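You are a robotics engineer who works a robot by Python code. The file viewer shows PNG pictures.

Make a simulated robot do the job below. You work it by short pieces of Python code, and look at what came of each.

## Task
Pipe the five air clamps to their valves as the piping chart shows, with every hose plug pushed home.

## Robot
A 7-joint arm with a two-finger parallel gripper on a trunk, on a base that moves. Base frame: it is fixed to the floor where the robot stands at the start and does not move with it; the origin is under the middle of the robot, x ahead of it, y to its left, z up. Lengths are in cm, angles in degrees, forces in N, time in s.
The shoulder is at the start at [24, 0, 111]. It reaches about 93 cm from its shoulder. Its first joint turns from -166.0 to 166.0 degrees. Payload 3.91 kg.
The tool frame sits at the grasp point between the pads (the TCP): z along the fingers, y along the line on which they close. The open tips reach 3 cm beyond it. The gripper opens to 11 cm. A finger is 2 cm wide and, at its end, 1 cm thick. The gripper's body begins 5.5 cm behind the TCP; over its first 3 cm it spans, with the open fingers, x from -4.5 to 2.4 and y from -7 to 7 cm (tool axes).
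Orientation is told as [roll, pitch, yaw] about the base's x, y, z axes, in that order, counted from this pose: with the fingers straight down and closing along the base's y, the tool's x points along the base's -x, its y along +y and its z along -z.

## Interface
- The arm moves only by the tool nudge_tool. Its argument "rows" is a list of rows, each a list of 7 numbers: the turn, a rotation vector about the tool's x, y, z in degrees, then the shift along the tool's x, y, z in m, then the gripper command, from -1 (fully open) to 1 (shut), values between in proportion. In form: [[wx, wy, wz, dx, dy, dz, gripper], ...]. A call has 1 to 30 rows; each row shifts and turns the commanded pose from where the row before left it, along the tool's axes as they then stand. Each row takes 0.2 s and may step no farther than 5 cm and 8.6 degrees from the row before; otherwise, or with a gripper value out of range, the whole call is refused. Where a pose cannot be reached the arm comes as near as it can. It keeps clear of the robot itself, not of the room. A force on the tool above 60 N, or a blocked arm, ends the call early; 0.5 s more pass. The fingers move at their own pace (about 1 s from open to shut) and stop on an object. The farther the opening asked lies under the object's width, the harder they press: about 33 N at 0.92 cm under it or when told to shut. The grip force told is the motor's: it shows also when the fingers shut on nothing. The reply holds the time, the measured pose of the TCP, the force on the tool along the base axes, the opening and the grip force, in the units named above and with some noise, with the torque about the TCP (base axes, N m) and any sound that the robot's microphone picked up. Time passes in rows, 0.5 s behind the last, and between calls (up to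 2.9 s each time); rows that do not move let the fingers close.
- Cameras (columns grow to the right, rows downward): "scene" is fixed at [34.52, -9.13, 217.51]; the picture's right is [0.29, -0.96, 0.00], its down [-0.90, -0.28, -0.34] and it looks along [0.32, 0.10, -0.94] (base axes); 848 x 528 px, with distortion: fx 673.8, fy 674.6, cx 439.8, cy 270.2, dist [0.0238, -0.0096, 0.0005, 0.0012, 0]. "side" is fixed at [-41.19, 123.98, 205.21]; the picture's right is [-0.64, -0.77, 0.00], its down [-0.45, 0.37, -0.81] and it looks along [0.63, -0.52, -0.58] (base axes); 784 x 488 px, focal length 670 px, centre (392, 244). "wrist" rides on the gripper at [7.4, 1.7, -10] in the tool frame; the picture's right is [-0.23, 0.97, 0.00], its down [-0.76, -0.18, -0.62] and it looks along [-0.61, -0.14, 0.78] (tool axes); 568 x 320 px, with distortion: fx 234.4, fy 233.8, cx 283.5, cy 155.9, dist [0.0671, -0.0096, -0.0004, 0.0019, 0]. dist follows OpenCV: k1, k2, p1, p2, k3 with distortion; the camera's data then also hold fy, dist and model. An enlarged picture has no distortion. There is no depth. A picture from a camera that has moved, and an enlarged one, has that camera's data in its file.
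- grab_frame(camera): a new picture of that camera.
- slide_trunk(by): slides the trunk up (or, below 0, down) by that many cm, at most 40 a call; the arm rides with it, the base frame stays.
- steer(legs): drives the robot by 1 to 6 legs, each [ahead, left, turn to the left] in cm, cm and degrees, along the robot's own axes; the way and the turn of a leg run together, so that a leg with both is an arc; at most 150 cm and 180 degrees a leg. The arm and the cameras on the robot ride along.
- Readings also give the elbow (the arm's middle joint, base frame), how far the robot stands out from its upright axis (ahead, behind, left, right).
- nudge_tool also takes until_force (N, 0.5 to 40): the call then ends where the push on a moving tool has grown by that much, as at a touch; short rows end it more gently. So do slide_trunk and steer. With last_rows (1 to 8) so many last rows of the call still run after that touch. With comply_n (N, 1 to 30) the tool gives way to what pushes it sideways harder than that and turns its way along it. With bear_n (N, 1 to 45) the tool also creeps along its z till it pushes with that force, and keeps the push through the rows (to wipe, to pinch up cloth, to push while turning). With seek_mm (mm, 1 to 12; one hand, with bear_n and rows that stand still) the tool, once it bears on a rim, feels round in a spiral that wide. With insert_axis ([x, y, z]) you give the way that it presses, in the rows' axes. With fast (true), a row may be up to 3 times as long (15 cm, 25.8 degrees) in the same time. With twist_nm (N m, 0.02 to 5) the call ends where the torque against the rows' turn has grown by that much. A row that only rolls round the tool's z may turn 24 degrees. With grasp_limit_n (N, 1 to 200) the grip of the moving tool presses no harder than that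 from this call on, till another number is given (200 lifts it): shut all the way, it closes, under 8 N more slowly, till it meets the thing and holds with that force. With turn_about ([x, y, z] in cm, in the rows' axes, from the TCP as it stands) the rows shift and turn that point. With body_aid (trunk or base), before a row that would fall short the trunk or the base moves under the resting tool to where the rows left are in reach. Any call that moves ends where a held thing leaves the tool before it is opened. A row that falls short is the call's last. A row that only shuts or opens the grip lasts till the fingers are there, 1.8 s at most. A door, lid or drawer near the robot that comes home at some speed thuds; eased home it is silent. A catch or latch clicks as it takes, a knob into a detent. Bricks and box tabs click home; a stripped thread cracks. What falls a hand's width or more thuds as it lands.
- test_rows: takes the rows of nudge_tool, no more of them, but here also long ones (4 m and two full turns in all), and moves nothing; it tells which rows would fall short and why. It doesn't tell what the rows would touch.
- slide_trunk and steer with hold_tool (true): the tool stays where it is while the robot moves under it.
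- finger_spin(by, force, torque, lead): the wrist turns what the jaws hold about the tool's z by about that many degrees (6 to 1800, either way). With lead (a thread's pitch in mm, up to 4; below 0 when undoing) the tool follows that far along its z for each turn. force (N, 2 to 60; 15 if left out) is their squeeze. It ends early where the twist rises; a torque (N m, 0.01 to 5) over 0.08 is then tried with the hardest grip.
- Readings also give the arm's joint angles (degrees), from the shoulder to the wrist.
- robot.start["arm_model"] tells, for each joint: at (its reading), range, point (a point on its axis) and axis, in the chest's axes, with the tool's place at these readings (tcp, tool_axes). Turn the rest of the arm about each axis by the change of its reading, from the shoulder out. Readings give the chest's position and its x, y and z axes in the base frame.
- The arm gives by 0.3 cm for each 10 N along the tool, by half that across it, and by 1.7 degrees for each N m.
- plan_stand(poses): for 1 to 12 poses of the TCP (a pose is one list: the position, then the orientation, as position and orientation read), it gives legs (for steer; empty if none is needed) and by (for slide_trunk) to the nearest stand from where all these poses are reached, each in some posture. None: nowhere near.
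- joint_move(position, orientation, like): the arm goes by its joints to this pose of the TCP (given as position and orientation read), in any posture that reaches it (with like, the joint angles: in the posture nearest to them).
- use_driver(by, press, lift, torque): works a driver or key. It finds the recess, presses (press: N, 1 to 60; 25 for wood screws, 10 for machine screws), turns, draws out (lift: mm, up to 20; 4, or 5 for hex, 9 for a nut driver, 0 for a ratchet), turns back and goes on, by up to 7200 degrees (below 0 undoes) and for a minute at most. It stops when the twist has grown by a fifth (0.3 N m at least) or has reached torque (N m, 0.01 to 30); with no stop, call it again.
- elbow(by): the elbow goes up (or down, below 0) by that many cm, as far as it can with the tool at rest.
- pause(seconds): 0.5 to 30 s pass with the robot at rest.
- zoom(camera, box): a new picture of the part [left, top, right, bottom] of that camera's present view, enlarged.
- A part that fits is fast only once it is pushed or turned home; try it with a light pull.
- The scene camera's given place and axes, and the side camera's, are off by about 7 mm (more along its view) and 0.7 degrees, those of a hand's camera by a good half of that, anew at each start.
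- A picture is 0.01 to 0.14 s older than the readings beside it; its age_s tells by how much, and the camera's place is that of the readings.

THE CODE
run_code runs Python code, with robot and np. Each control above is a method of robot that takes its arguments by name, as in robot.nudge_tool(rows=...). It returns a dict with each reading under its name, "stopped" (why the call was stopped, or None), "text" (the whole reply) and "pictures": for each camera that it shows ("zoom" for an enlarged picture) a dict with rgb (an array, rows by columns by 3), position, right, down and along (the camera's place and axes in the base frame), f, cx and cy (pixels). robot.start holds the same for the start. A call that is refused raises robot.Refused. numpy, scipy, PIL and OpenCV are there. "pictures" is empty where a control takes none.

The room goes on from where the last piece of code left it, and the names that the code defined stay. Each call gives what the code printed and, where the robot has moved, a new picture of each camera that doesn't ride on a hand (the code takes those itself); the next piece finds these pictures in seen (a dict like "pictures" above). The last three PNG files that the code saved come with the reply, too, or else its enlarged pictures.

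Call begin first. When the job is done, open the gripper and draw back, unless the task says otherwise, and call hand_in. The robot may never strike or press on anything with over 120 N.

Request:
begin()

```text
The code runs in /workdir/runs/start0.
time_s: 0.0
position: [48.8, -0.12, 125.2]
orientation: [-0.1, 0.0, 0.1]
wrist_force: [-0.2, 1.5, 0.6]
moment: [0.03, -0.01, -0.01]
width: 11.0
finger_force: 0.1
joint angles: [70.2, 113.4, -39.4, 119.1, -40.1, 115.2, -108.0]
elbow: [37.23, -29.13, 127.79]
trunk travel left (down, up): [-62.5, 5.7]
robot x, y, heading: [0.28, -0.15, -0.1]
stands out: [53.4, 34.0, 34.0, 35.8]
chest position: [13.94, 0.06, 110.93]
chest axes: [[1.0, 0.0, 0.0], [0.0, 1.0, 0.0], [0.0, 0.0, 1.0]]
at 0 s; pictures: scene, side
```

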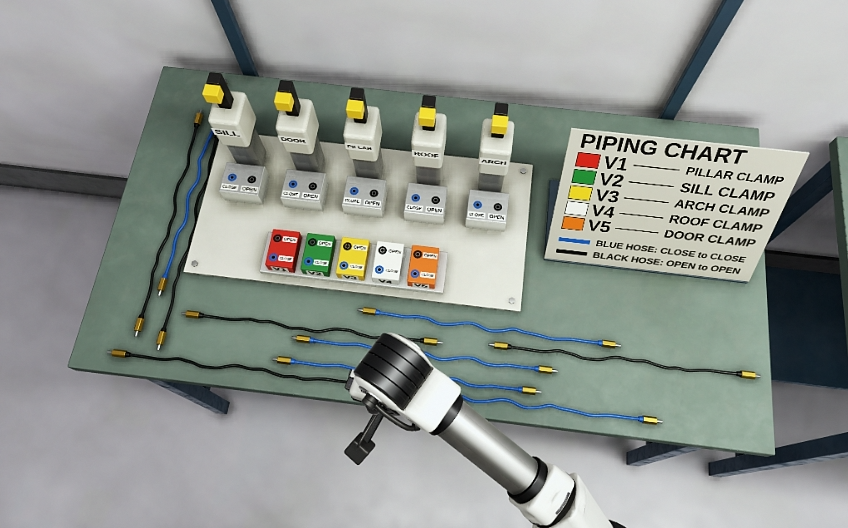

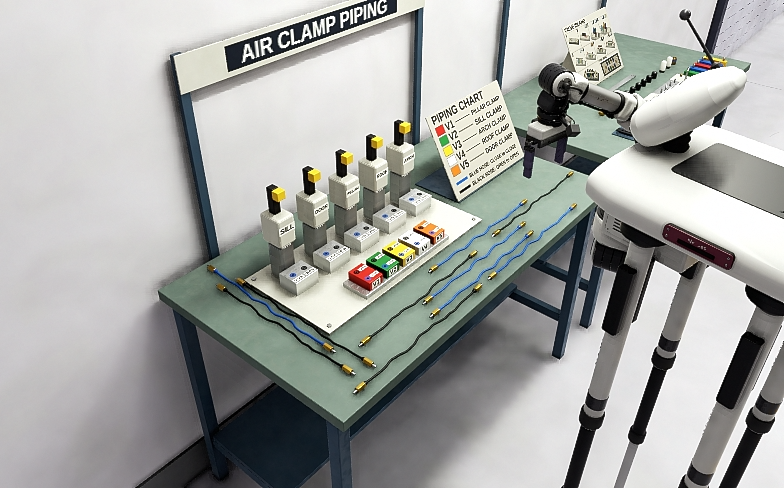

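```python
from PIL import Image
import cv2, json
print({k:v for k,v in robot.start.items() if k not in('pictures','text')})
def save(p,name):
    Image.fromarray(p['rgb']).save(name)
for i,b in enumerate([[180,60,550,320],[530,110,830,300],[240,200,470,320]]):
    r=robot.zoom(camera='scene',box=b)
    p=r['pictures']['zoom']; print({k:v for k,v in p.items() if k!='rgb'},p['rgb'].shape)
    save(p,f'z{i}.png')
```

```text
{'stopped': None, 'time_s': 0.0, 'position': [48.8, -0.12, 125.2], 'orientation': [-0.1, 0.0, 0.1], 'wrist_force': [-0.2, 1.5, 0.6], 'moment': [0.03, -0.01, -0.01], 'width': 11.0, 'finger_force': 0.1, 'joint angles': [70.2, 113.4, -39.4, 119.1, -40.1, 115.2, -108.0], 'elbow': [37.23, -29.13, 127.79], 'trunk travel left (down, up)': [-62.5, 5.7], 'robot x, y, heading': [0.28, -0.15, -0.1], 'stands out': [53.4, 34.0, 34.0, 35.8], 'chest position': [13.94, 0.06, 110.93], 'chest axes': [[1.0, 0.0, 0.0], [0.0, 1.0, 0.0], [0.0, 0.0, 1.0]], 'arm_model': {'at': [70.15, 113.44, -39.43, 119.12, -40.11, 115.16, -108.0], 'range': [[-164.0, 164.0], [-66.0, 124.0], [-147.0, 147.0], [2.0, 147.0], [-164.0, 164.0], [-115.0, 115.0], [-172.0, 172.0]], 'point': [[10.0, 0.0, 10.0], [10.0, 0.0, 0.0], [13.36, -9.32, 4.3], [22.95, -29.29, 16.82], [27.98, -21.16, 24.16], [34.81, -0.09, 34.58], [34.81, -0.09, 27.58]], 'axis': [[0.0, 0.0, -1.0], [-0.9406, -0.3395, 0.0], [0.3115, -0.863, 0.3978], [-0.8123, -0.0246, 0.5827], [0.2791, 0.8608, 0.4255], [-0.9512, 0.3086, -0.0003], [0.0004, 0.0002, -1.0]], 'slides': [False, False, False, False, False, False, False], 'tcp': [34.82, -0.09, 14.08], 'tool_axes': [[-1.0, -0.0004, -0.0004], [-0.0004, 1.0, 0.0002], [0.0004, 0.0002, -1.0]]}}
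{'position': array([ 34.52,  -9.13, 217.51]), 'right': array([ 0.2936, -0.9559,  0.    ]), 'down': array([-0.8995, -0.2762, -0.3385]), 'along': array([ 0.3236,  0.0994, -0.941 ]), 'f': 1368.9, 'cx': 575.5, 'cy': 425.7, 'age_s': 0.108} (527, 848, 3)
{'position': array([ 34.52,  -9.13, 217.51]), 'right': array([ 0.2936, -0.9559,  0.    ]), 'down': array([-0.8995, -0.2762, -0.3385]), 'along': array([ 0.3236,  0.0994, -0.941 ]), 'f': 1872.9, 'cx': -238.7, 'cy': 444.0, 'age_s': 0.108} (527, 848, 3)
{'position': array([ 34.52,  -9.13, 217.51]), 'right': array([ 0.2936, -0.9559,  0.    ]), 'down': array([-0.8995, -0.2762, -0.3385]), 'along': array([ 0.3236,  0.0994, -0.941 ]), 'f': 2486.6, 'cx': 736.6, 'cy': 300.9, 'age_s': 0.108} (527, 848, 3)
at 0 s; pictures: z0.png, z1.png, z2.png
```

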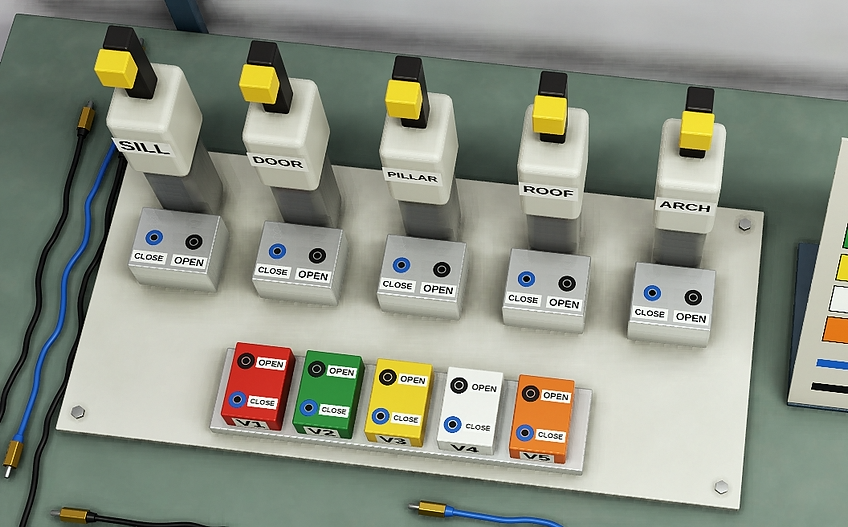

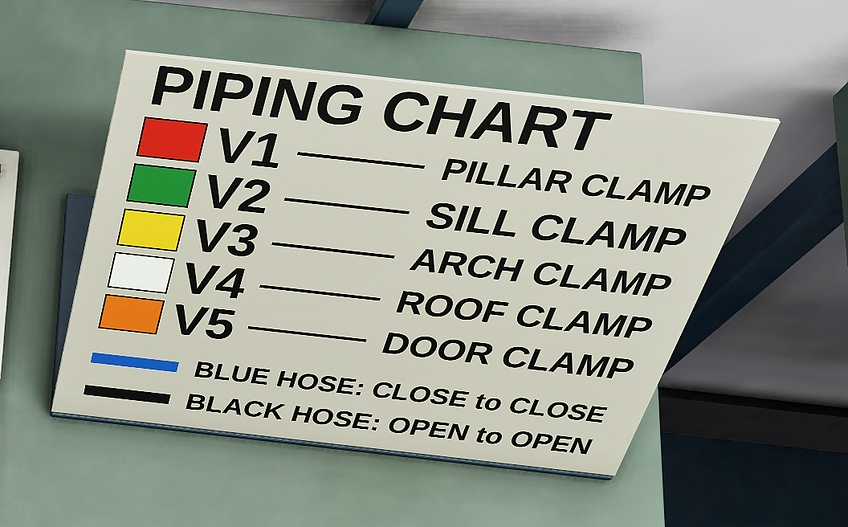

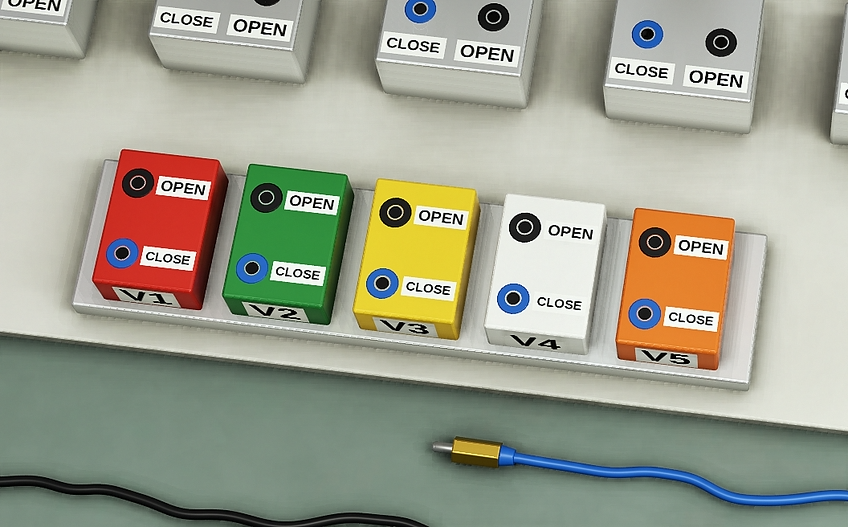

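```python
for i,(c,b) in enumerate([('side',[180,110,520,400]),('scene',[80,90,300,380]),('scene',[270,290,790,450])]):
    r=robot.zoom(camera=c,box=b)
    p=r['pictures']['zoom']; print({k:v for k,v in p.items() if k!='rgb'},p['rgb'].shape)
    save(p,f'z{i}.png')
r=robot.grab_frame(camera='wrist'); p=r['pictures']['wrist'];print({k:v for k,v in p.items() if k!='rgb'},p['rgb'].shape); save(p,'/workdir/runs/start0/w.jpg')
print({k:{a:b for a,b in v.items() if a!='rgb'} for k,v in robot.start['pictures'].items()})
```

```text
{'position': array([-41.19, 123.98, 205.21]), 'right': array([-0.6366, -0.7712,  0.    ]), 'down': array([-0.4497,  0.3711, -0.8124]), 'along': array([ 0.6266, -0.5172, -0.583 ]), 'f': 1128.1, 'cx': 462.7, 'cy': 225.5, 'age_s': 0.115} (488, 784, 3)
{'position': array([ 34.52,  -9.13, 217.51]), 'right': array([ 0.2936, -0.9559,  0.    ]), 'down': array([-0.8995, -0.2762, -0.3385]), 'along': array([ 0.3236,  0.0994, -0.941 ]), 'f': 1227.7, 'cx': 797.1, 'cy': 327.2, 'age_s': 0.108} (527, 848, 3)
{'position': array([ 34.52,  -9.13, 217.51]), 'right': array([ 0.2936, -0.9559,  0.    ]), 'down': array([-0.8995, -0.2762, -0.3385]), 'along': array([ 0.3236,  0.0994, -0.941 ]), 'f': 1104.6, 'cx': 278.2, 'cy': 100.4, 'age_s': 0.108} (527, 848, 3)
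{'position': array([ 41.37,   1.7 , 135.05]), 'right': array([0.2264, 0.974 , 0.0016]), 'down': array([ 0.7609, -0.1779,  0.624 ]), 'along': array([ 0.6081, -0.14  , -0.7814]), 'f': 234.4, 'cx': 283.5, 'cy': 155.9, 'fy': 233.8, 'dist': array([ 0.0671, -0.0096, -0.0004,  0.0019,  0.    ]), 'model': 'radial', 'age_s': 0.103} (320, 568, 3)
{'scene': {'position': array([ 34.52,  -9.13, 217.51]), 'right': array([ 0.2936, -0.9559,  0.    ]), 'down': array([-0.8995, -0.2762, -0.3385]), 'along': array([ 0.3236,  0.0994, -0.941 ]), 'f': 673.8, 'cx': 439.8, 'cy': 270.2, 'fy': 674.6, 'dist': array([ 0.0238, -0.0096,  0.0005,  0.0012,  0.    ]), 'model': 'radial', 'age_s': 0.108}, 'wrist': {'position': array([ 41.37,   1.7 , 135.05]), 'right': array([0.2264, 0.974 , 0.0016]), 'down': array([ 0.7609, -0.1779,  0.624 ]), 'along': array([ 0.6081, -0.14  , -0.7814]), 'f': 234.4, 'cx': 283.5, 'cy': 155.9, 'fy': 233.8, 'dist': array([ 0.0671, -0.0096, -0.0004,  0.0019,  0.    ]), 'model': 'radial', 'age_s': 0.103}, 'side': {'position': array([-41.19, 123.98, 205.21]), 'right': array([-0.6366, -0.7712,  0.    ]), 'down': array([-0.4497,  0.3711, -0.8124]), 'along': array([ 0.6266, -0.5172, -0.583 ]), 'f': 670.4, 'cx': 392.0, 'cy': 244.0, 'age_s': 0.115}}
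at 0 s; pictures: z0.png, z1.png, z2.png
```

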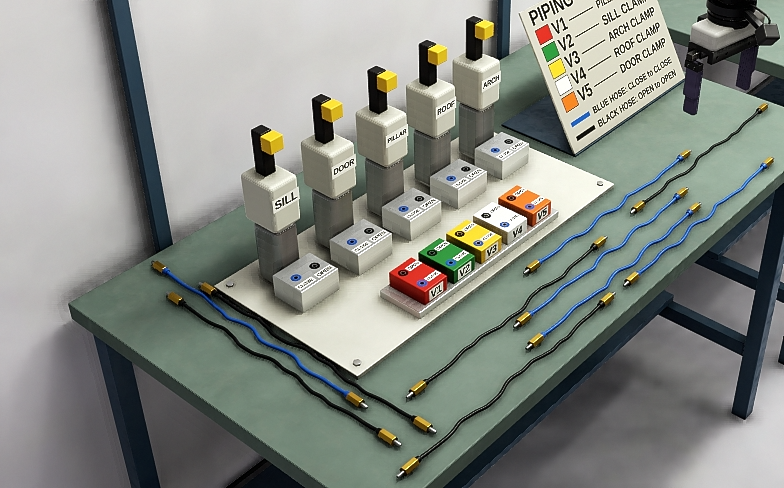

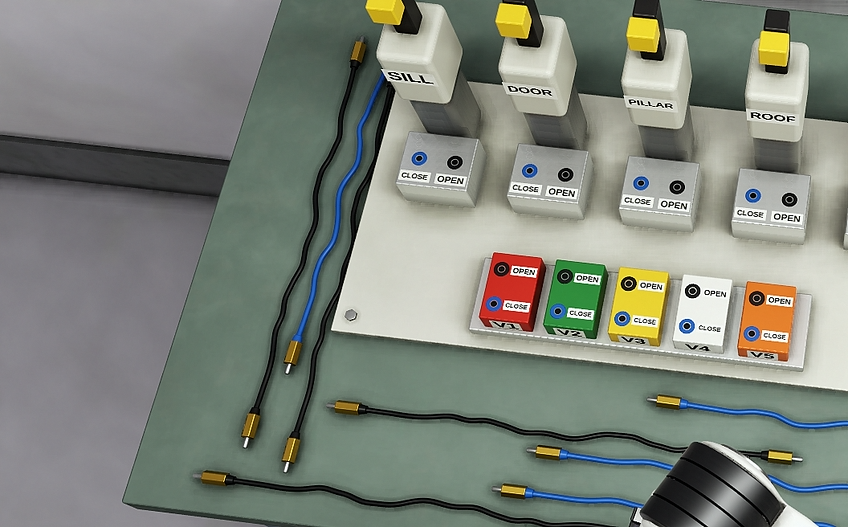

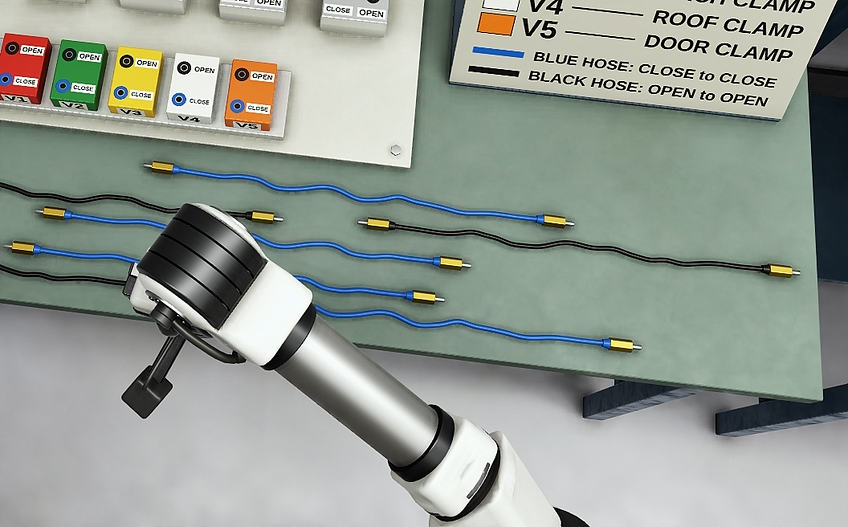

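View /workdir/runs/start0/w.jpg

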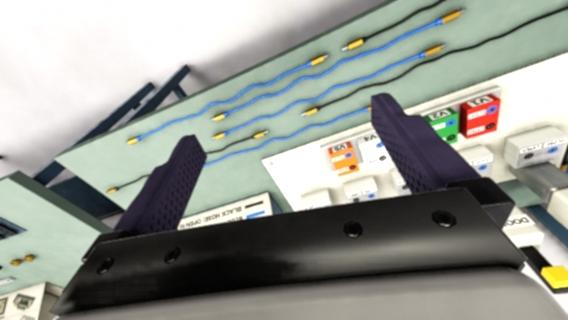

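```python
from scipy.spatial.transform import Rotation as Rot
np.set_printoptions(precision=2,suppress=True,linewidth=160)
def camR(p): return np.array([p['right'],p['down'],p['along']],float)
def ray(p,u,v):
    f=p['f'];fy=p.get('fy',f)
    K=np.array([[f,0,p['cx']],[0,fy,p['cy']],[0,0,1.]])
    d=np.array(p.get('dist',np.zeros(5)),float)
    xy=cv2.undistortPoints(np.array([[[u,v]]],float),K,d)[0,0]
    w=camR(p).T@np.array([xy[0],xy[1],1]); return np.array(p['position'],float),w/np.linalg.norm(w)
def proj(p,X):
    X=np.atleast_2d(np.array(X,float))
    f=p['f'];fy=p.get('fy',f)
    K=np.array([[f,0,p['cx']],[0,fy,p['cy']],[0,0,1.]])
    d=np.array(p.get('dist',np.zeros(5)),float)
    Xc=(X-np.array(p['position']))@camR(p).T
    uv,_=cv2.projectPoints(Xc,np.zeros(3),np.zeros(3),K,d)
    return uv[:,0,:].squeeze()
def onz(p,u,v,z):
    o,d=ray(p,u,v); return o+d*(z-o[2])/d[2]
def tri(rays):
    A=np.zeros((3,3));b=np.zeros(3)
    for o,d in rays:
        M=np.eye(3)-np.outer(d,d);A+=M;b+=M@o
    X=np.linalg.solve(A,b)
    return X,[round(float(np.linalg.norm(np.cross(X-o,d))),2) for o,d in rays]
def zoom(c,b,name=None):
    p=robot.zoom(camera=c,box=[int(x) for x in b])['pictures']['zoom']
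    if name: save(p,name)
    return p
zs=zoom('scene',[180,60,550,320]); zd=zoom('side',[180,110,520,400])
pairs={'SILL_C':((154,237),(297,276)),'SILL_O':((194,242),(314,266)),'ARCH_C':((652,292),(495,150)),'ARCH_O':((693,297),(509,142)),
'V1_O':((246,360),(402,273)),'V1_C':((237,399),(422,284)),'V5_O':((530,393),(512,196)),'V5_C':((525,432),(530,206)),
'boltFL':((78,411),(357,362)),'boltFR':((721,487),(600,183))}
for k,(a,b) in pairs.items():
    print(k,*tri([ray(zs,*a),ray(zd,*b)]))
zs2=zoom('scene',[80,90,300,380])
for k,(a,b) in {'p1':((213,478),(409,467)),'p2':((250,426),(388,437)),'p3':((291,450),(423,424)),'p4':((346,408),(417,390)),'p5':((667,401),(532,268))}.items():
    print(k,*tri([ray(zs2,*a),ray(zd,*b)]))
a=zoom('side',[270,225,400,305],'z0.png')
b=zoom('side',[320,325,400,400],'z1.png')
c=zoom('scene',[345,270,445,330],'z2.png')
```

```text
SILL_C [85.97 52.61 91.36] [1.16, 1.16]
SILL_O [86.9  48.69 90.89] [1.22, 1.22]
ARCH_C [95.49  1.73 90.72] [1.27, 1.27]
ARCH_O [96.21 -2.45 90.58] [1.23, 1.23]
V1_O [76.16 38.59 90.94] [1.24, 1.24]
V1_C [71.92 37.82 90.94] [1.16, 1.16]
V5_O [81.02 10.2  91.38] [1.27, 1.27]
V5_C [77.06  9.46 91.03] [1.25, 1.25]
boltFL [67.07 54.29 87.02] [1.17, 1.17]
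boltFR [ 78.79 -10.43  86.68] [1.36, 1.36]
p1 [45.26 60.86 86.83] [1.18, 1.18]
p2 [51.77 59.68 86.65] [1.18, 1.18]
p3 [50.64 54.21 86.61] [1.2, 1.2]
p4 [56.85 50.52 86.44] [1.22, 1.22]
p5 [68.24 16.76 86.05] [1.26, 1.26]
at 0 s; pictures: z0.png, z1.png, z2.png
```

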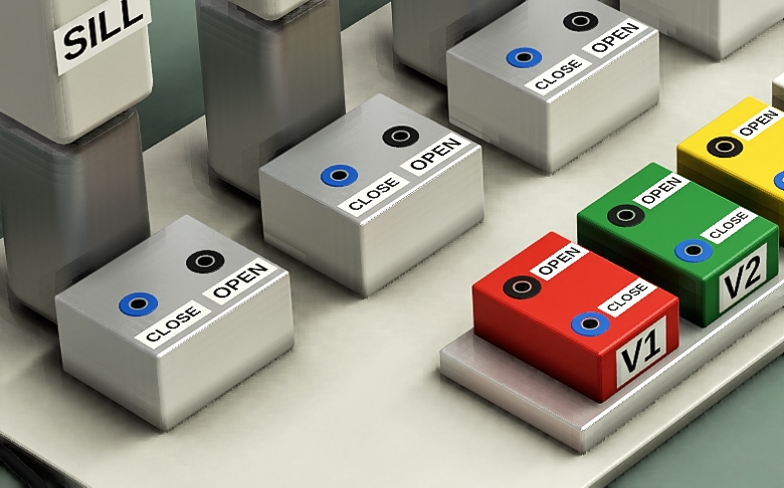

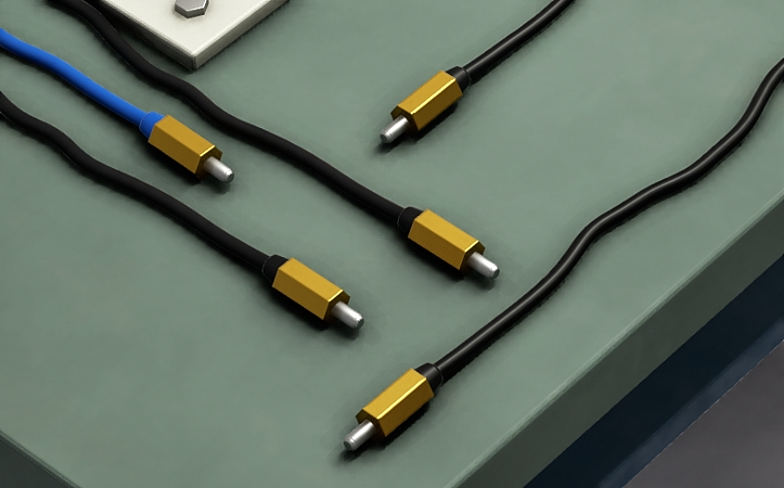

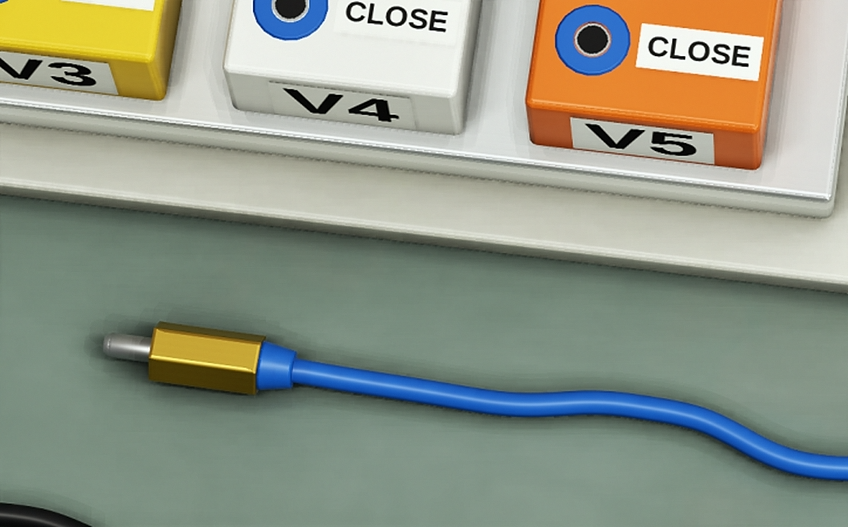

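```python
import time
R0=np.diag([-1.,1,-1])
def o2R(o): return Rot.from_euler('xyz',o,degrees=True).as_matrix()@R0
def R2o(R): return Rot.from_matrix(R@R0).as_euler('xyz',degrees=True)
t0=time.time()
rs=[robot.pause(seconds=0.5) for i in range(6)]
print(time.time()-t0)
for r in rs: print(r['time_s'],r['position'],r['orientation'],r['wrist_force'],r['joint angles'],r['robot x, y, heading'],r['chest position'])
print(rs[-1]['text'])
r=robot.grab_frame(camera='wrist'); print(r.keys()); print(r['text'])
S=robot.start['pictures']['scene']
for px in [(68,366),(775,455),(163,66),(760,128)]: print(onz(S,*px,86))
for px in [(545,260),(746,283),(571,128),(809,151)]: print(onz(S,*px,86))
```

```text
1.3382344245910645
0.5 [48.8, -0.11, 125.2] [-0.1, 0.0, 0.1] [0.4, -0.5, -0.2] [70.2, 113.4, -39.4, 119.1, -40.1, 115.2, -108.0] [0.28, -0.15, -0.1] [13.94, 0.06, 110.93]
1.0 [48.8, -0.12, 125.2] [-0.1, 0.0, 0.1] [0.8, 0.2, -0.2] [70.2, 113.4, -39.4, 119.1, -40.1, 115.2, -108.0] [0.28, -0.15, -0.1] [13.94, 0.06, 110.93]
1.5 [48.8, -0.12, 125.2] [-0.1, 0.0, 0.1] [-0.1, 0.1, 0.2] [70.2, 113.4, -39.4, 119.1, -40.1, 115.2, -108.0] [0.28, -0.15, -0.1] [13.94, 0.06, 110.93]
2.0 [48.8, -0.12, 125.2] [-0.1, 0.0, 0.1] [-0.3, 0.2, 0.3] [70.2, 113.4, -39.4, 119.1, -40.1, 115.2, -108.0] [0.28, -0.15, -0.1] [13.94, 0.06, 110.93]
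2.5 [48.8, -0.12, 125.2] [-0.1, 0.0, 0.1] [0.0, 0.2, 0.2] [70.2, 113.4, -39.4, 119.1, -40.1, 115.2, -108.0] [0.28, -0.15, -0.1] [13.94, 0.06, 110.93]
3.1 [48.8, -0.12, 125.2] [-0.1, 0.0, 0.1] [0.0, -0.1, 1.0] [70.2, 113.4, -39.4, 119.1, -40.1, 115.2, -108.0] [0.28, -0.15, -0.1] [13.94, 0.06, 110.93]
time_s: 3.1
position: [48.8, -0.12, 125.2]
orientation: [-0.1, 0.0, 0.1]
wrist_force: [0.0, -0.1, 1.0]
mean force: [-0.12, -0.06, -0.04]
moment: [-0.01, 0.02, 0.0]
width: 11.0
finger_force: 0.1
joint angles: [70.2, 113.4, -39.4, 119.1, -40.1, 115.2, -108.0]
elbow: [37.23, -29.13, 127.79]
trunk travel left (down, up): [-62.5, 5.7]
robot x, y, heading: [0.28, -0.15, -0.1]
stands out: [53.4, 34.0, 34.0, 35.8]
chest position: [13.94, 0.06, 110.93]
chest axes: [[1.0, 0.0, 0.0], [0.0, 1.0, 0.0], [0.0, 0.0, 1.0]]
dict_keys(['stopped', 'text', 'taken', 'pictures'])
taken
[39.24 68.73 86.  ]
[ 63.05 -66.04  86.  ]
[108.93  80.85  86.  ]
[132.86 -53.52  86.  ]
[ 88.34 -15.52  86.  ]
[ 95.51 -55.99  86.  ]
[120.68 -13.38  86.  ]
[130.13 -64.54  86.  ]
at 3 s; pictures: scene, side
```

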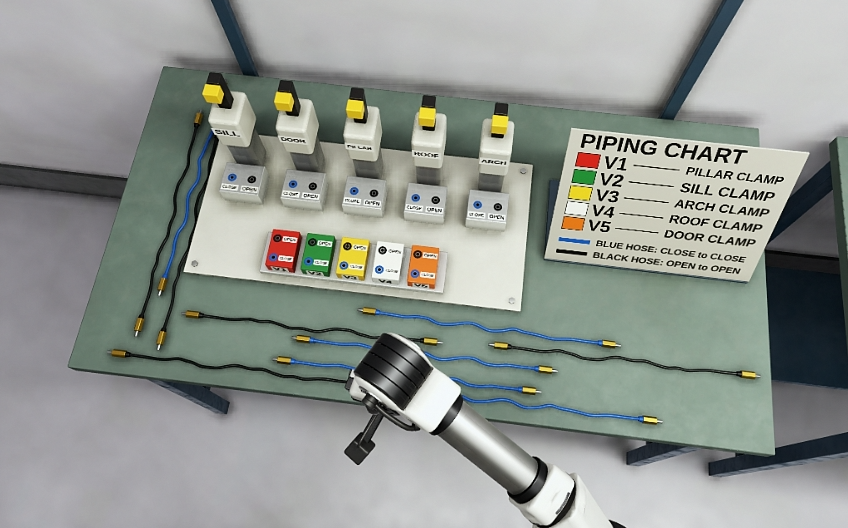

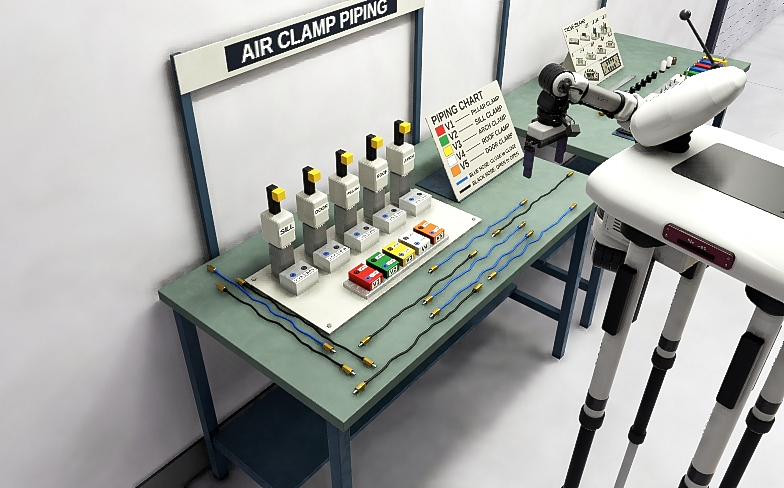

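```python
BA=np.radians(10.1)
RB=Rot.from_euler('z',BA).as_matrix()   # bench->base
def b2w(p): return RB@np.array(p,float)
def w2b(p): return (RB.T@np.array(p,float).T).T
for k,(a,b) in {'yellowP':((403,92),(388,75)),'blacktopP':((408,63),(378,69)),'labelP':((412,177),(397,137)),'pillarC':((401,265),(407,207)),'pillarO':((442,269),(422,198))}.items():
    X,e=tri([ray(zs,*a),ray(zd,*b)]);print(k,w2b(X),e)
for k,(a,b) in pairs.items():
    X,e=tri([ray(zs,*a),ray(zd,*b)]);print(k,w2b(X))
def toolR(psi,tilt,roll=0):
    # psi: bench heading of tool +x (camera side); tilt>0: fingers lean toward that heading
    R=np.diag([1.,-1,-1])
    return RB@Rot.from_euler('z',psi,degrees=True).as_matrix()@R@Rot.from_euler('y',tilt,degrees=True).as_matrix()@Rot.from_euler('x',roll,degrees=True).as_matrix()
print(toolR(0,45))
AM=robot.start['arm_model']
def fk(q,chest):
    T=np.eye(4);pts=[]
    for i in range(7):
        ax=np.array(AM['axis'][i]);pt=np.array(AM['point'][i])
        pts.append((T@np.r_[pt,1])[:3]+chest)
        Ri=Rot.from_rotvec(ax/np.linalg.norm(ax)*np.radians(q[i]-AM['at'][i])).as_matrix()
        Ti=np.eye(4);Ti[:3,:3]=Ri;Ti[:3,3]=pt-Ri@pt;T=T@Ti
    p=(T@np.r_[AM['tcp'],1])[:3]+chest
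    R=T[:3,:3]@np.array(AM['tool_axes']).T
    return p,R,np.array(pts)
ST={'r':rs[-1],'g':-1.0}
def cur():
    r=ST['r']; return np.array(r['position'],float),o2R(r['orientation'])
def mkrows(p0,R0_,way,g,step=4.0,astep=7.0):
    rows=[]
    p,R=p0.copy(),R0_.copy()
    for (p1,R1) in way:
        rv=Rot.from_matrix(R.T@R1).as_rotvec(degrees=True)
        n=int(max(1,np.ceil(np.linalg.norm(p1-p)/step),np.ceil(np.linalg.norm(rv)/astep)))
        d=(p1-p)/n;dR=Rot.from_rotvec(rv/n,degrees=True).as_matrix()
        for i in range(n):
            rows.append([*map(float,rv/n),*map(float,R.T@d/100),float(g)])
            R=R@dR;p=p+d
    return rows
def test(way):
    p,R=cur()
    rows=mkrows(p,R,way,ST['g'],step=400,astep=170)
    r=robot.test_rows(rows=rows); return r
r=test([(b2w([55,0,115]),toolR(90,0)),(b2w([65,5,112]),toolR(0,20)),(b2w([80,9,100]),toolR(0,45)),(b2w([92,35,95]),toolR(0,45)),(b2w([92,-17,95]),toolR(0,45)),(b2w([65,0,100]),toolR(-90,0)),(b2w([62,0,88]),toolR(-90,-35))]); print(r)
```

```text
yellowP [ 99.14   8.64 114.78] [1.01, 1.01]
blacktopP [101.74   8.54 115.09] [0.84, 0.84]
labelP [ 97.26   8.84 103.47] [1.1, 1.1]
pillarC [93.65 10.74 91.46] [1.06, 1.06]
pillarO [93.88  6.55 91.11] [1.06, 1.06]
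SILL_C [93.87 36.72 91.36]
SILL_O [94.09 32.69 90.89]
ARCH_C [ 94.31 -15.04  90.72]
ARCH_O [ 94.29 -19.28  90.58]
V1_O [81.75 24.63 90.94]
V1_C [77.44 24.62 90.94]
V5_O [81.56 -4.17 91.38]
V5_C [77.53 -4.21 91.03]
boltFL [75.55 41.69 87.02]
boltFR [ 75.74 -24.09  86.68]
[[ 0.7   0.18  0.7 ]
 [ 0.12 -0.98  0.12]
 [ 0.71  0.   -0.71]]
{'stopped': None, 'text': 'every row is in reach', 'every row is in reach': '', 'pictures': {}}
at 3 s; pictures: scene, side
```

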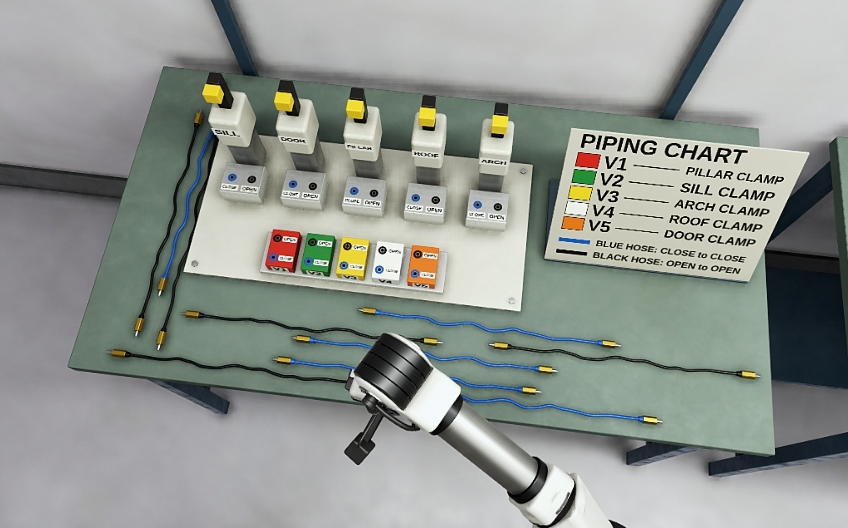

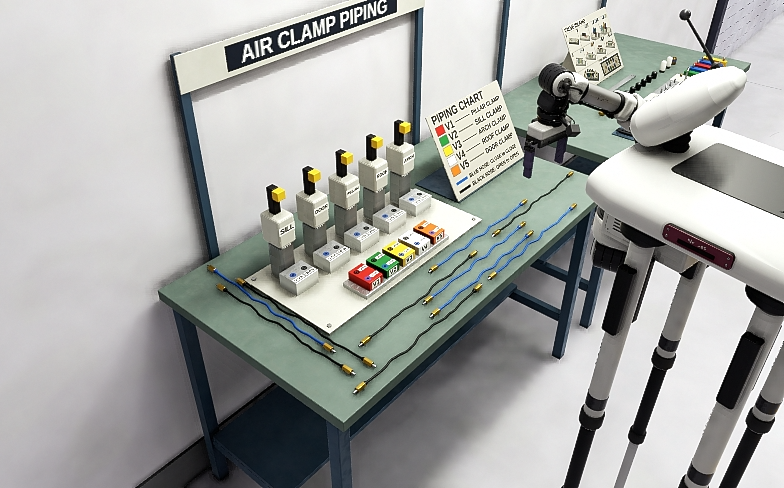

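```python
def brief(r):
    p=w2b(r['position'])
    print('t',r['time_s'],'B',p,'o',r['orientation'],'F',r.get('mean force',r['wrist_force']),'w',r['width'],'gf',r['finger_force'],'q',np.round(r['joint angles']).astype(int).tolist(),'elb',np.round(w2b(r['elbow'])).tolist(),'STOP:'+str(r['stopped']) if r['stopped'] else '')
    extra=[l for l in r['text'].split('\n') if l.split(':')[0] not in ('time_s','position','orientation','wrist_force','mean force','moment','width','finger_force','joint angles','elbow','trunk travel left (down, up)','robot x, y, heading','stands out','chest position','chest axes')]
    if extra: print('   ',extra)
def nudge(rows,quiet=False,**kw):
    r=robot.nudge_tool(rows=rows,**kw); ST['r']=r
    if not quiet or r['stopped']: brief(r)
    return r
def go(way,g=None,step=3.0,astep=6.0,quiet=False,**kw):
    if isinstance(way,tuple): way=[way]
    if g is not None: ST['g']=g
    p,R=cur()
    rows=mkrows(p,R,way,ST['g'],step,astep)
    for i in range(0,len(rows),30):
        r=nudge(rows[i:i+30],quiet=quiet or i+30<len(rows),**kw)
        if r['stopped']: break
    p,R=cur()
    e=way[-1][0]-p;ea=Rot.from_matrix(R.T@way[-1][1]).magnitude()*57.3
    if not quiet: print('   err',w2b(e),round(ea,2))
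    return r
def pause(s=0.5,quiet=False):
    r=robot.pause(seconds=s);ST['r']=r
    if not quiet: brief(r)
    return r
def wrist(name=None):
    p=robot.grab_frame(camera='wrist')['pictures']['wrist']
    if name: Image.fromarray(p['rgb']).resize((1136,640),Image.LANCZOS).save(name)
    return p
r=go([(b2w([55,0,118]),toolR(90,0)),(b2w([65,5,112]),toolR(0,20)),(b2w([76,10,106]),toolR(0,45))])
print(r['pictures'].keys())
w=wrist('w0.png')
```

```text
t 11.1 B [ 76.14  10.   106.05] o [-0.4, 45.2, -170.1] F [0.0, 0.6, 0.1] w 11.0 gf 0.0 q [32, 108, -85, 121, -117, 79, 85] elb [51.0, -25.0, 123.0] 
    ["joints allow a turn about the tool's z of: [120.0, -260.0]"]
   err [-0.14 -0.   -0.05] 0.36
dict_keys([])
at 11 s; pictures: scene, side, w0.png
```

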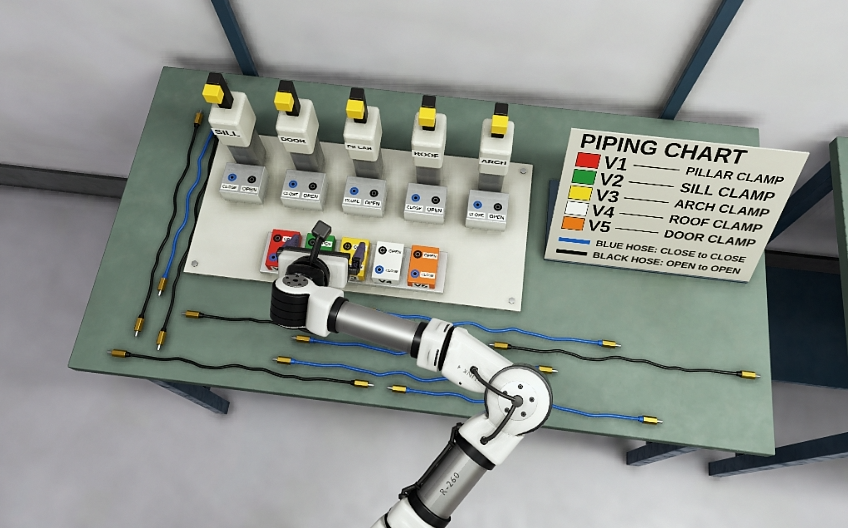

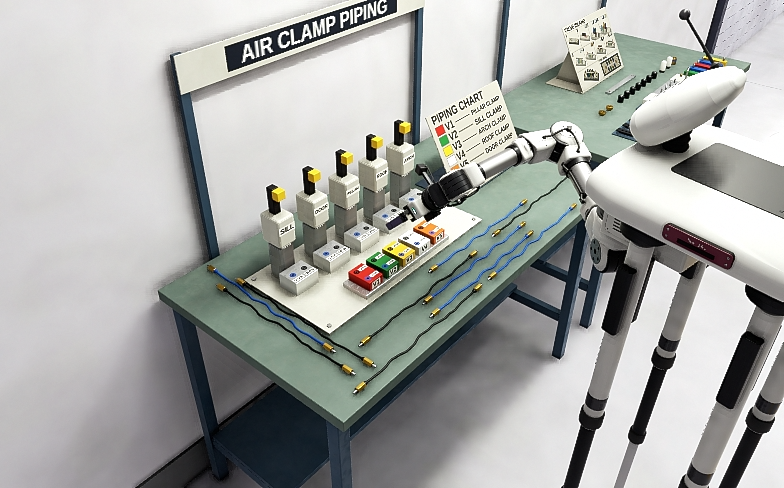

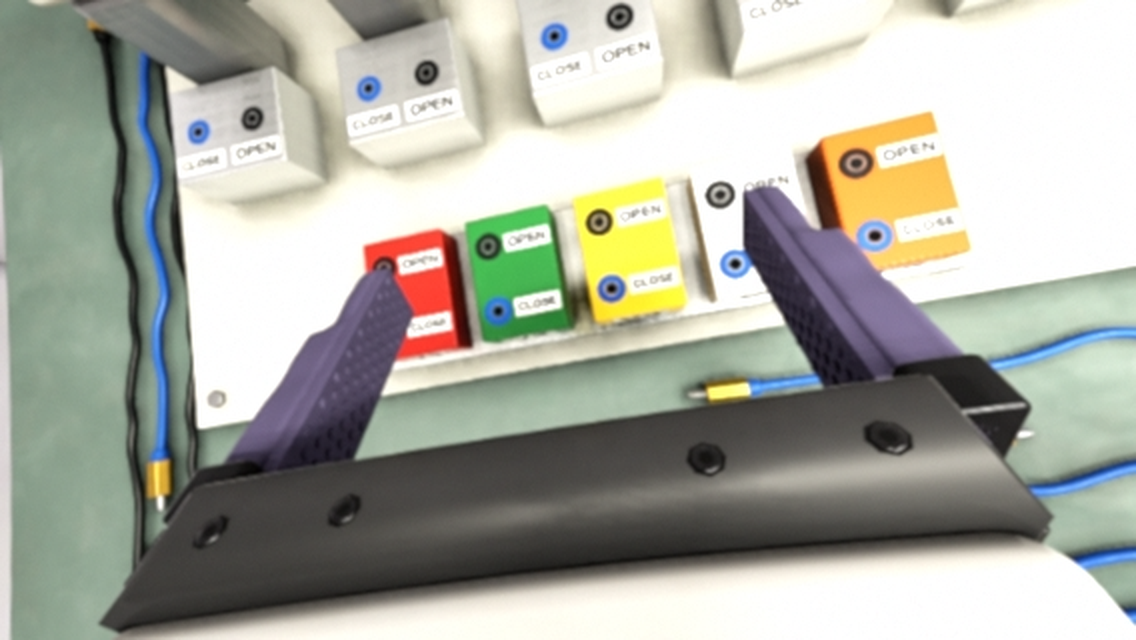

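```python
SV=[]
def snap():
    r=pause(0.5,quiet=True)
    p=wrist()
    SV.append(dict(p=p,pos=np.array(r['position']),o=np.array(r['orientation']),q=r['joint angles']))
snap()
poses=[([80,24,101],0,45),([88,30,101],0,45),([88,16,101],0,45),([88,2,101],0,45),([88,-12,101],0,45),([80,-4,100],0,45),([80,10,100],0,45),
([80,10,104],0,20),([80,14,104],40,30),([78,18,104],80,30),([80,10,104],0,30),([80,4,104],-40,30),([78,2,104],-70,30),([78,10,108],0,38)]
for P,psi,t in poses:
    r=go((b2w(P),toolR(psi,t)),quiet=True); snap(); brief(ST['r'])
def sheet(ims,cols,name,scale=1):
    h=max(i.shape[0] for i in ims);w=max(i.shape[1] for i in ims)
    rows=(len(ims)+cols-1)//cols
    A=np.zeros((rows*h,cols*w,3),np.uint8)
    for k,i in enumerate(ims): A[k//cols*h:k//cols*h+i.shape[0],k%cols*w:k%cols*w+i.shape[1]]=i
    if scale!=1: A=cv2.resize(A,None,fx=scale,fy=scale,interpolation=cv2.INTER_AREA if scale<1 else cv2.INTER_CUBIC)
    Image.fromarray(A).save(name)
sheet([s['p']['rgb'] for s in SV],4,'w0.png',0.7)
```

```text
t 13.7 B [ 80.17  23.95 101.01] o [0.3, 45.0, -169.8] F [0.04, 0.24, 0.19] w 11.0 gf 0.0 q [7, 103, -94, 102, -123, 81, 90] elb [58.0, -11.0, 119.0] 
t 15.4 B [ 87.72  30.16 100.89] o [0.2, 44.9, -169.8] F [-0.14, 0.09, -0.19] w 11.0 gf 0.0 q [-6, 100, -96, 78, -123, 75, 80] elb [59.0, -3.0, 117.0] 
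t 17.3 B [ 87.97  15.91 100.92] o [-0.7, 45.1, -170.2] F [0.31, 0.38, -0.02] w 11.0 gf 0.1 q [16, 102, -94, 95, -123, 71, 78] elb [57.0, -16.0, 118.0] 
t 19.2 B [ 88.16   2.11 100.96] o [0.1, 45.2, -169.7] F [-0.05, -0.02, -0.2] w 11.0 gf 0.0 q [34, 102, -93, 103, -121, 63, 70] elb [51.0, -26.0, 118.0] 
t 21.1 B [ 87.87 -12.   101.28] o [0.2, 44.6, -169.7] F [0.04, -0.31, -0.48] w 11.0 gf 0.1 q [50, 102, -92, 102, -114, 55, 54] elb [44.0, -33.0, 118.0] 
t 22.8 B [79.94 -4.03 99.86] o [0.4, 44.8, -170.1] F [-0.26, -0.25, 0.07] w 11.0 gf 0.1 q [50, 103, -92, 120, -123, 64, 73] elb [44.0, -33.0, 119.0] 
t 24.7 B [80.14 10.1  99.91] o [-0.4, 45.2, -170.1] F [0.11, -0.08, 0.3] w 11.0 gf 0.0 q [29, 103, -92, 115, -125, 74, 85] elb [53.0, -24.0, 119.0] 
t 26.5 B [ 79.78  10.08 104.16] o [-0.2, 20.1, -169.8] F [0.14, -0.22, 0.3] w 11.0 gf 0.0 q [24, 105, -84, 98, -93, 84, 65] elb [54.0, -21.0, 121.0] 
t 28.8 B [ 79.99  13.83 104.05] o [0.7, 29.9, -129.7] F [-0.21, 0.38, 0.28] w 11.0 gf 0.0 q [28, 98, -80, 101, -93, 71, 26] elb [54.0, -23.0, 116.0] 
t 31.0 B [ 77.97  18.03 104.07] o [-0.1, 30.2, -89.7] F [-0.2, 0.12, -0.08] w 11.0 gf 0.1 q [22, 92, -76, 92, -77, 76, -20] elb [56.0, -21.0, 113.0] 
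t 34.7 B [ 80.04   9.95 103.96] o [-0.2, 29.9, -170.3] F [0.4, -0.27, -0.2] w 11.0 gf 0.0 q [27, 106, -86, 105, -102, 79, 71] elb [53.0, -22.0, 121.0] 
t 36.9 B [ 80.17   4.14 104.07] o [0.3, 30.0, 150.4] F [0.08, -0.06, 0.01] w 11.0 gf 0.2 q [24, 109, -90, 99, -100, 94, 104] elb [54.0, -20.0, 123.0] 
t 38.9 B [ 77.93   1.88 103.71] o [0.0, 30.0, 119.9] F [0.02, 0.04, -0.21] w 11.0 gf 0.0 q [21, 109, -92, 94, -94, 107, 130] elb [55.0, -19.0, 122.0] 
t 42.3 B [ 78.03  10.13 108.52] o [0.2, 37.9, -169.9] F [-0.43, -0.12, 0.15] w 11.0 gf 0.1 q [30, 106, -80, 112, -108, 82, 76] elb [52.0, -23.0, 122.0]
at 42 s; pictures: scene, side, w0.png
```

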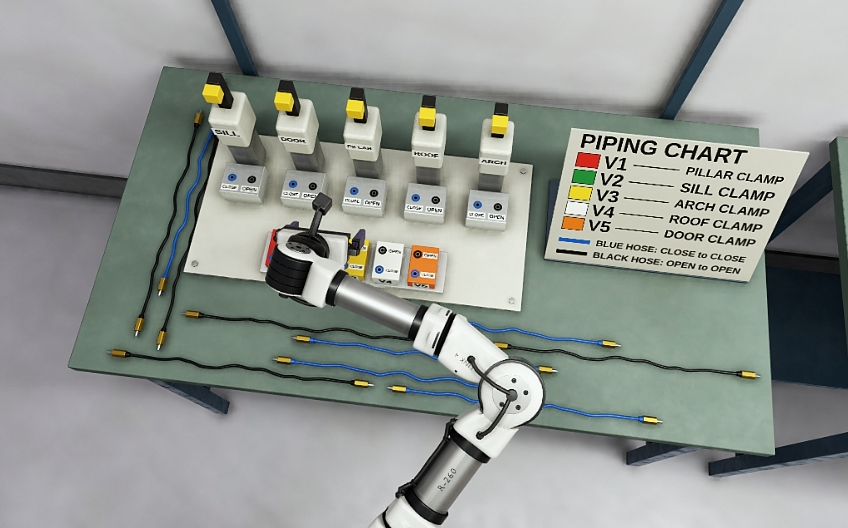

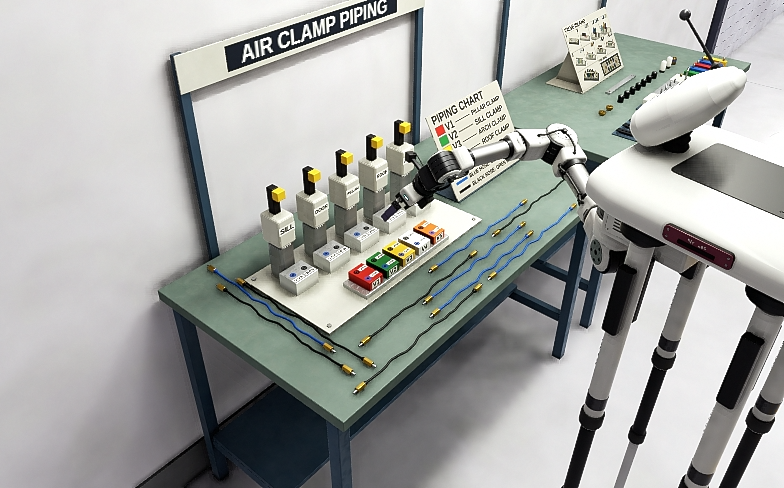

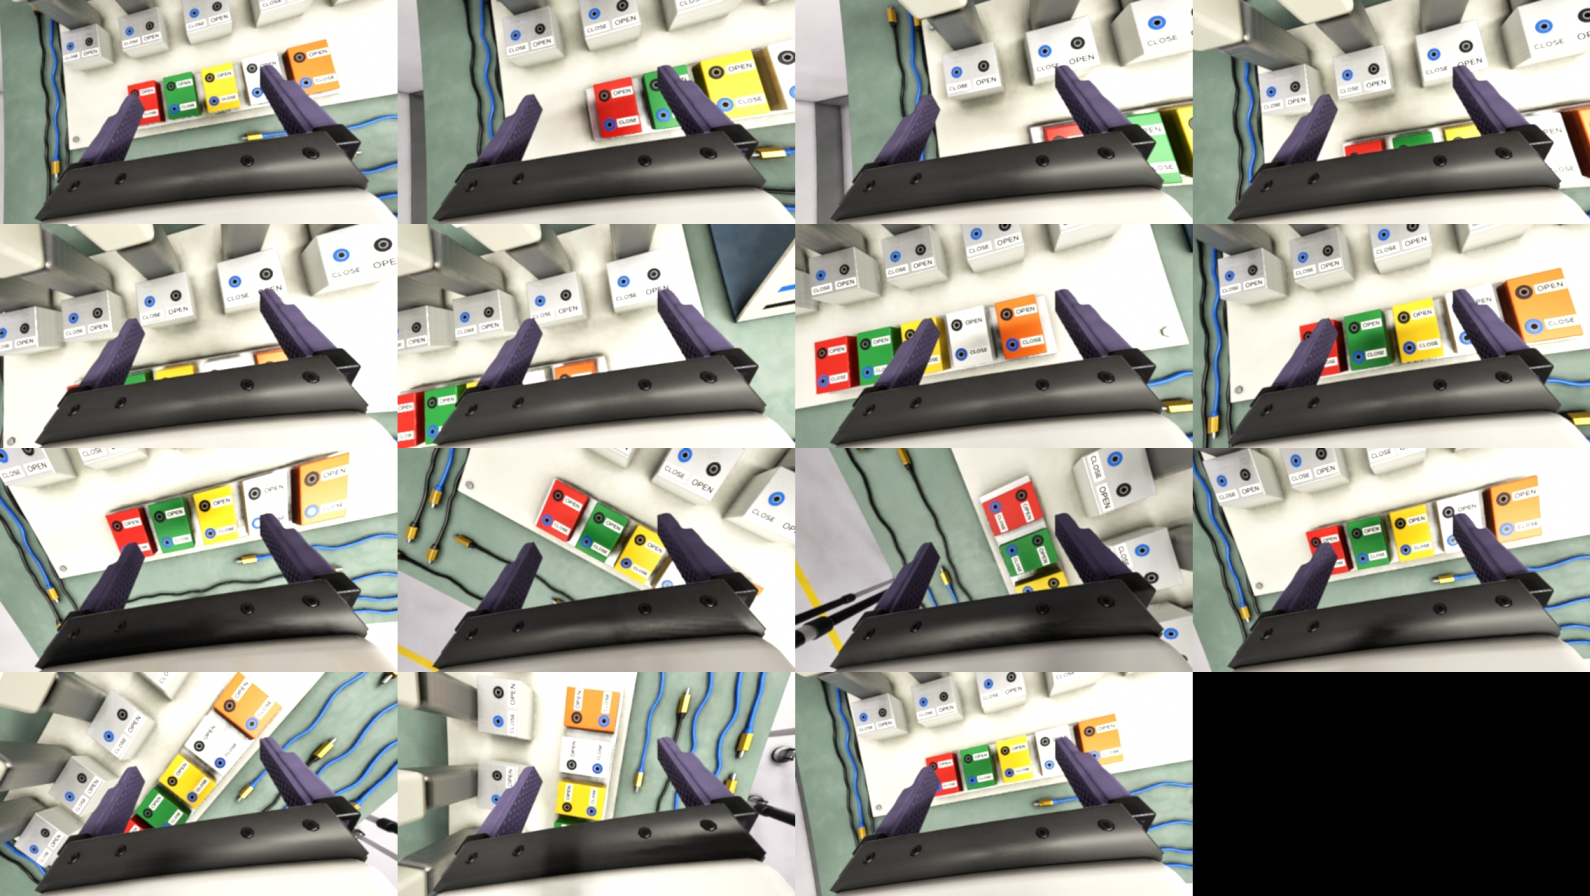

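```python
names=[];P0=[]
for i,c in enumerate(['SILL','DOOR','PILLAR','ROOF','ARCH']):
    names+=[c+'_C',c+'_O'];P0+=[[94.1,36.75-13*i,91],[94.1,32.6-13*i,91]]
for i in range(5):
    names+=[f'V{i+1}_C',f'V{i+1}_O'];P0+=[[77.5,24.6-7.2*i,91],[81.7,24.6-7.2*i,91]]
P0=np.array(P0)
def rect(p,c,half,res,z=None):
    # top view in bench frame about c (bench coords): image up=+u, right=-v
    hu,hv=(half,half) if np.isscalar(half) else half
    nu=int(round(hu/res));nv=int(round(hv/res))
    gu=-np.arange(-nu,nu+1)*res;gv=-np.arange(-nv,nv+1)*res
    U,V=np.meshgrid(gu,gv,indexing='ij')
    X=np.stack([c[0]+U,c[1]+V,np.full_like(U,c[2])],-1).reshape(-1,3)@RB.T
    uv=projf(p,X).reshape(len(gu),len(gv),2).astype(np.float32)
    return cv2.remap(p['rgb'],uv[...,0],uv[...,1],cv2.INTER_CUBIC)
def projf(p,X):
    Xc=(np.atleast_2d(X)-np.array(p['position']))@camR(p).T
    zz=np.where(Xc[:,2]>1e-3,Xc[:,2],1e-3)
    x=Xc[:,0]/zz;y=Xc[:,1]/zz
    k1,k2,p1,p2,k3=np.array(p.get('dist',np.zeros(5)),float)
    r2=np.minimum(x*x+y*y,4);s=1+k1*r2+k2*r2**2+k3*r2**3
    xd=x*s+2*p1*x*y+p2*(r2+2*x*x);yd=y*s+p1*(r2+2*y*y)+2*p2*x*y
    return np.stack([p['f']*xd+p['cx'],p.get('fy',p['f'])*yd+p['cy']],-1)
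sheet([rect(SV[k]['p'],[86,9,91],(14,33),0.1) for k in (0,3,6,9,12,14)],2,'w0.png')
```

```text
at 42 s; pictures: w0.png
```

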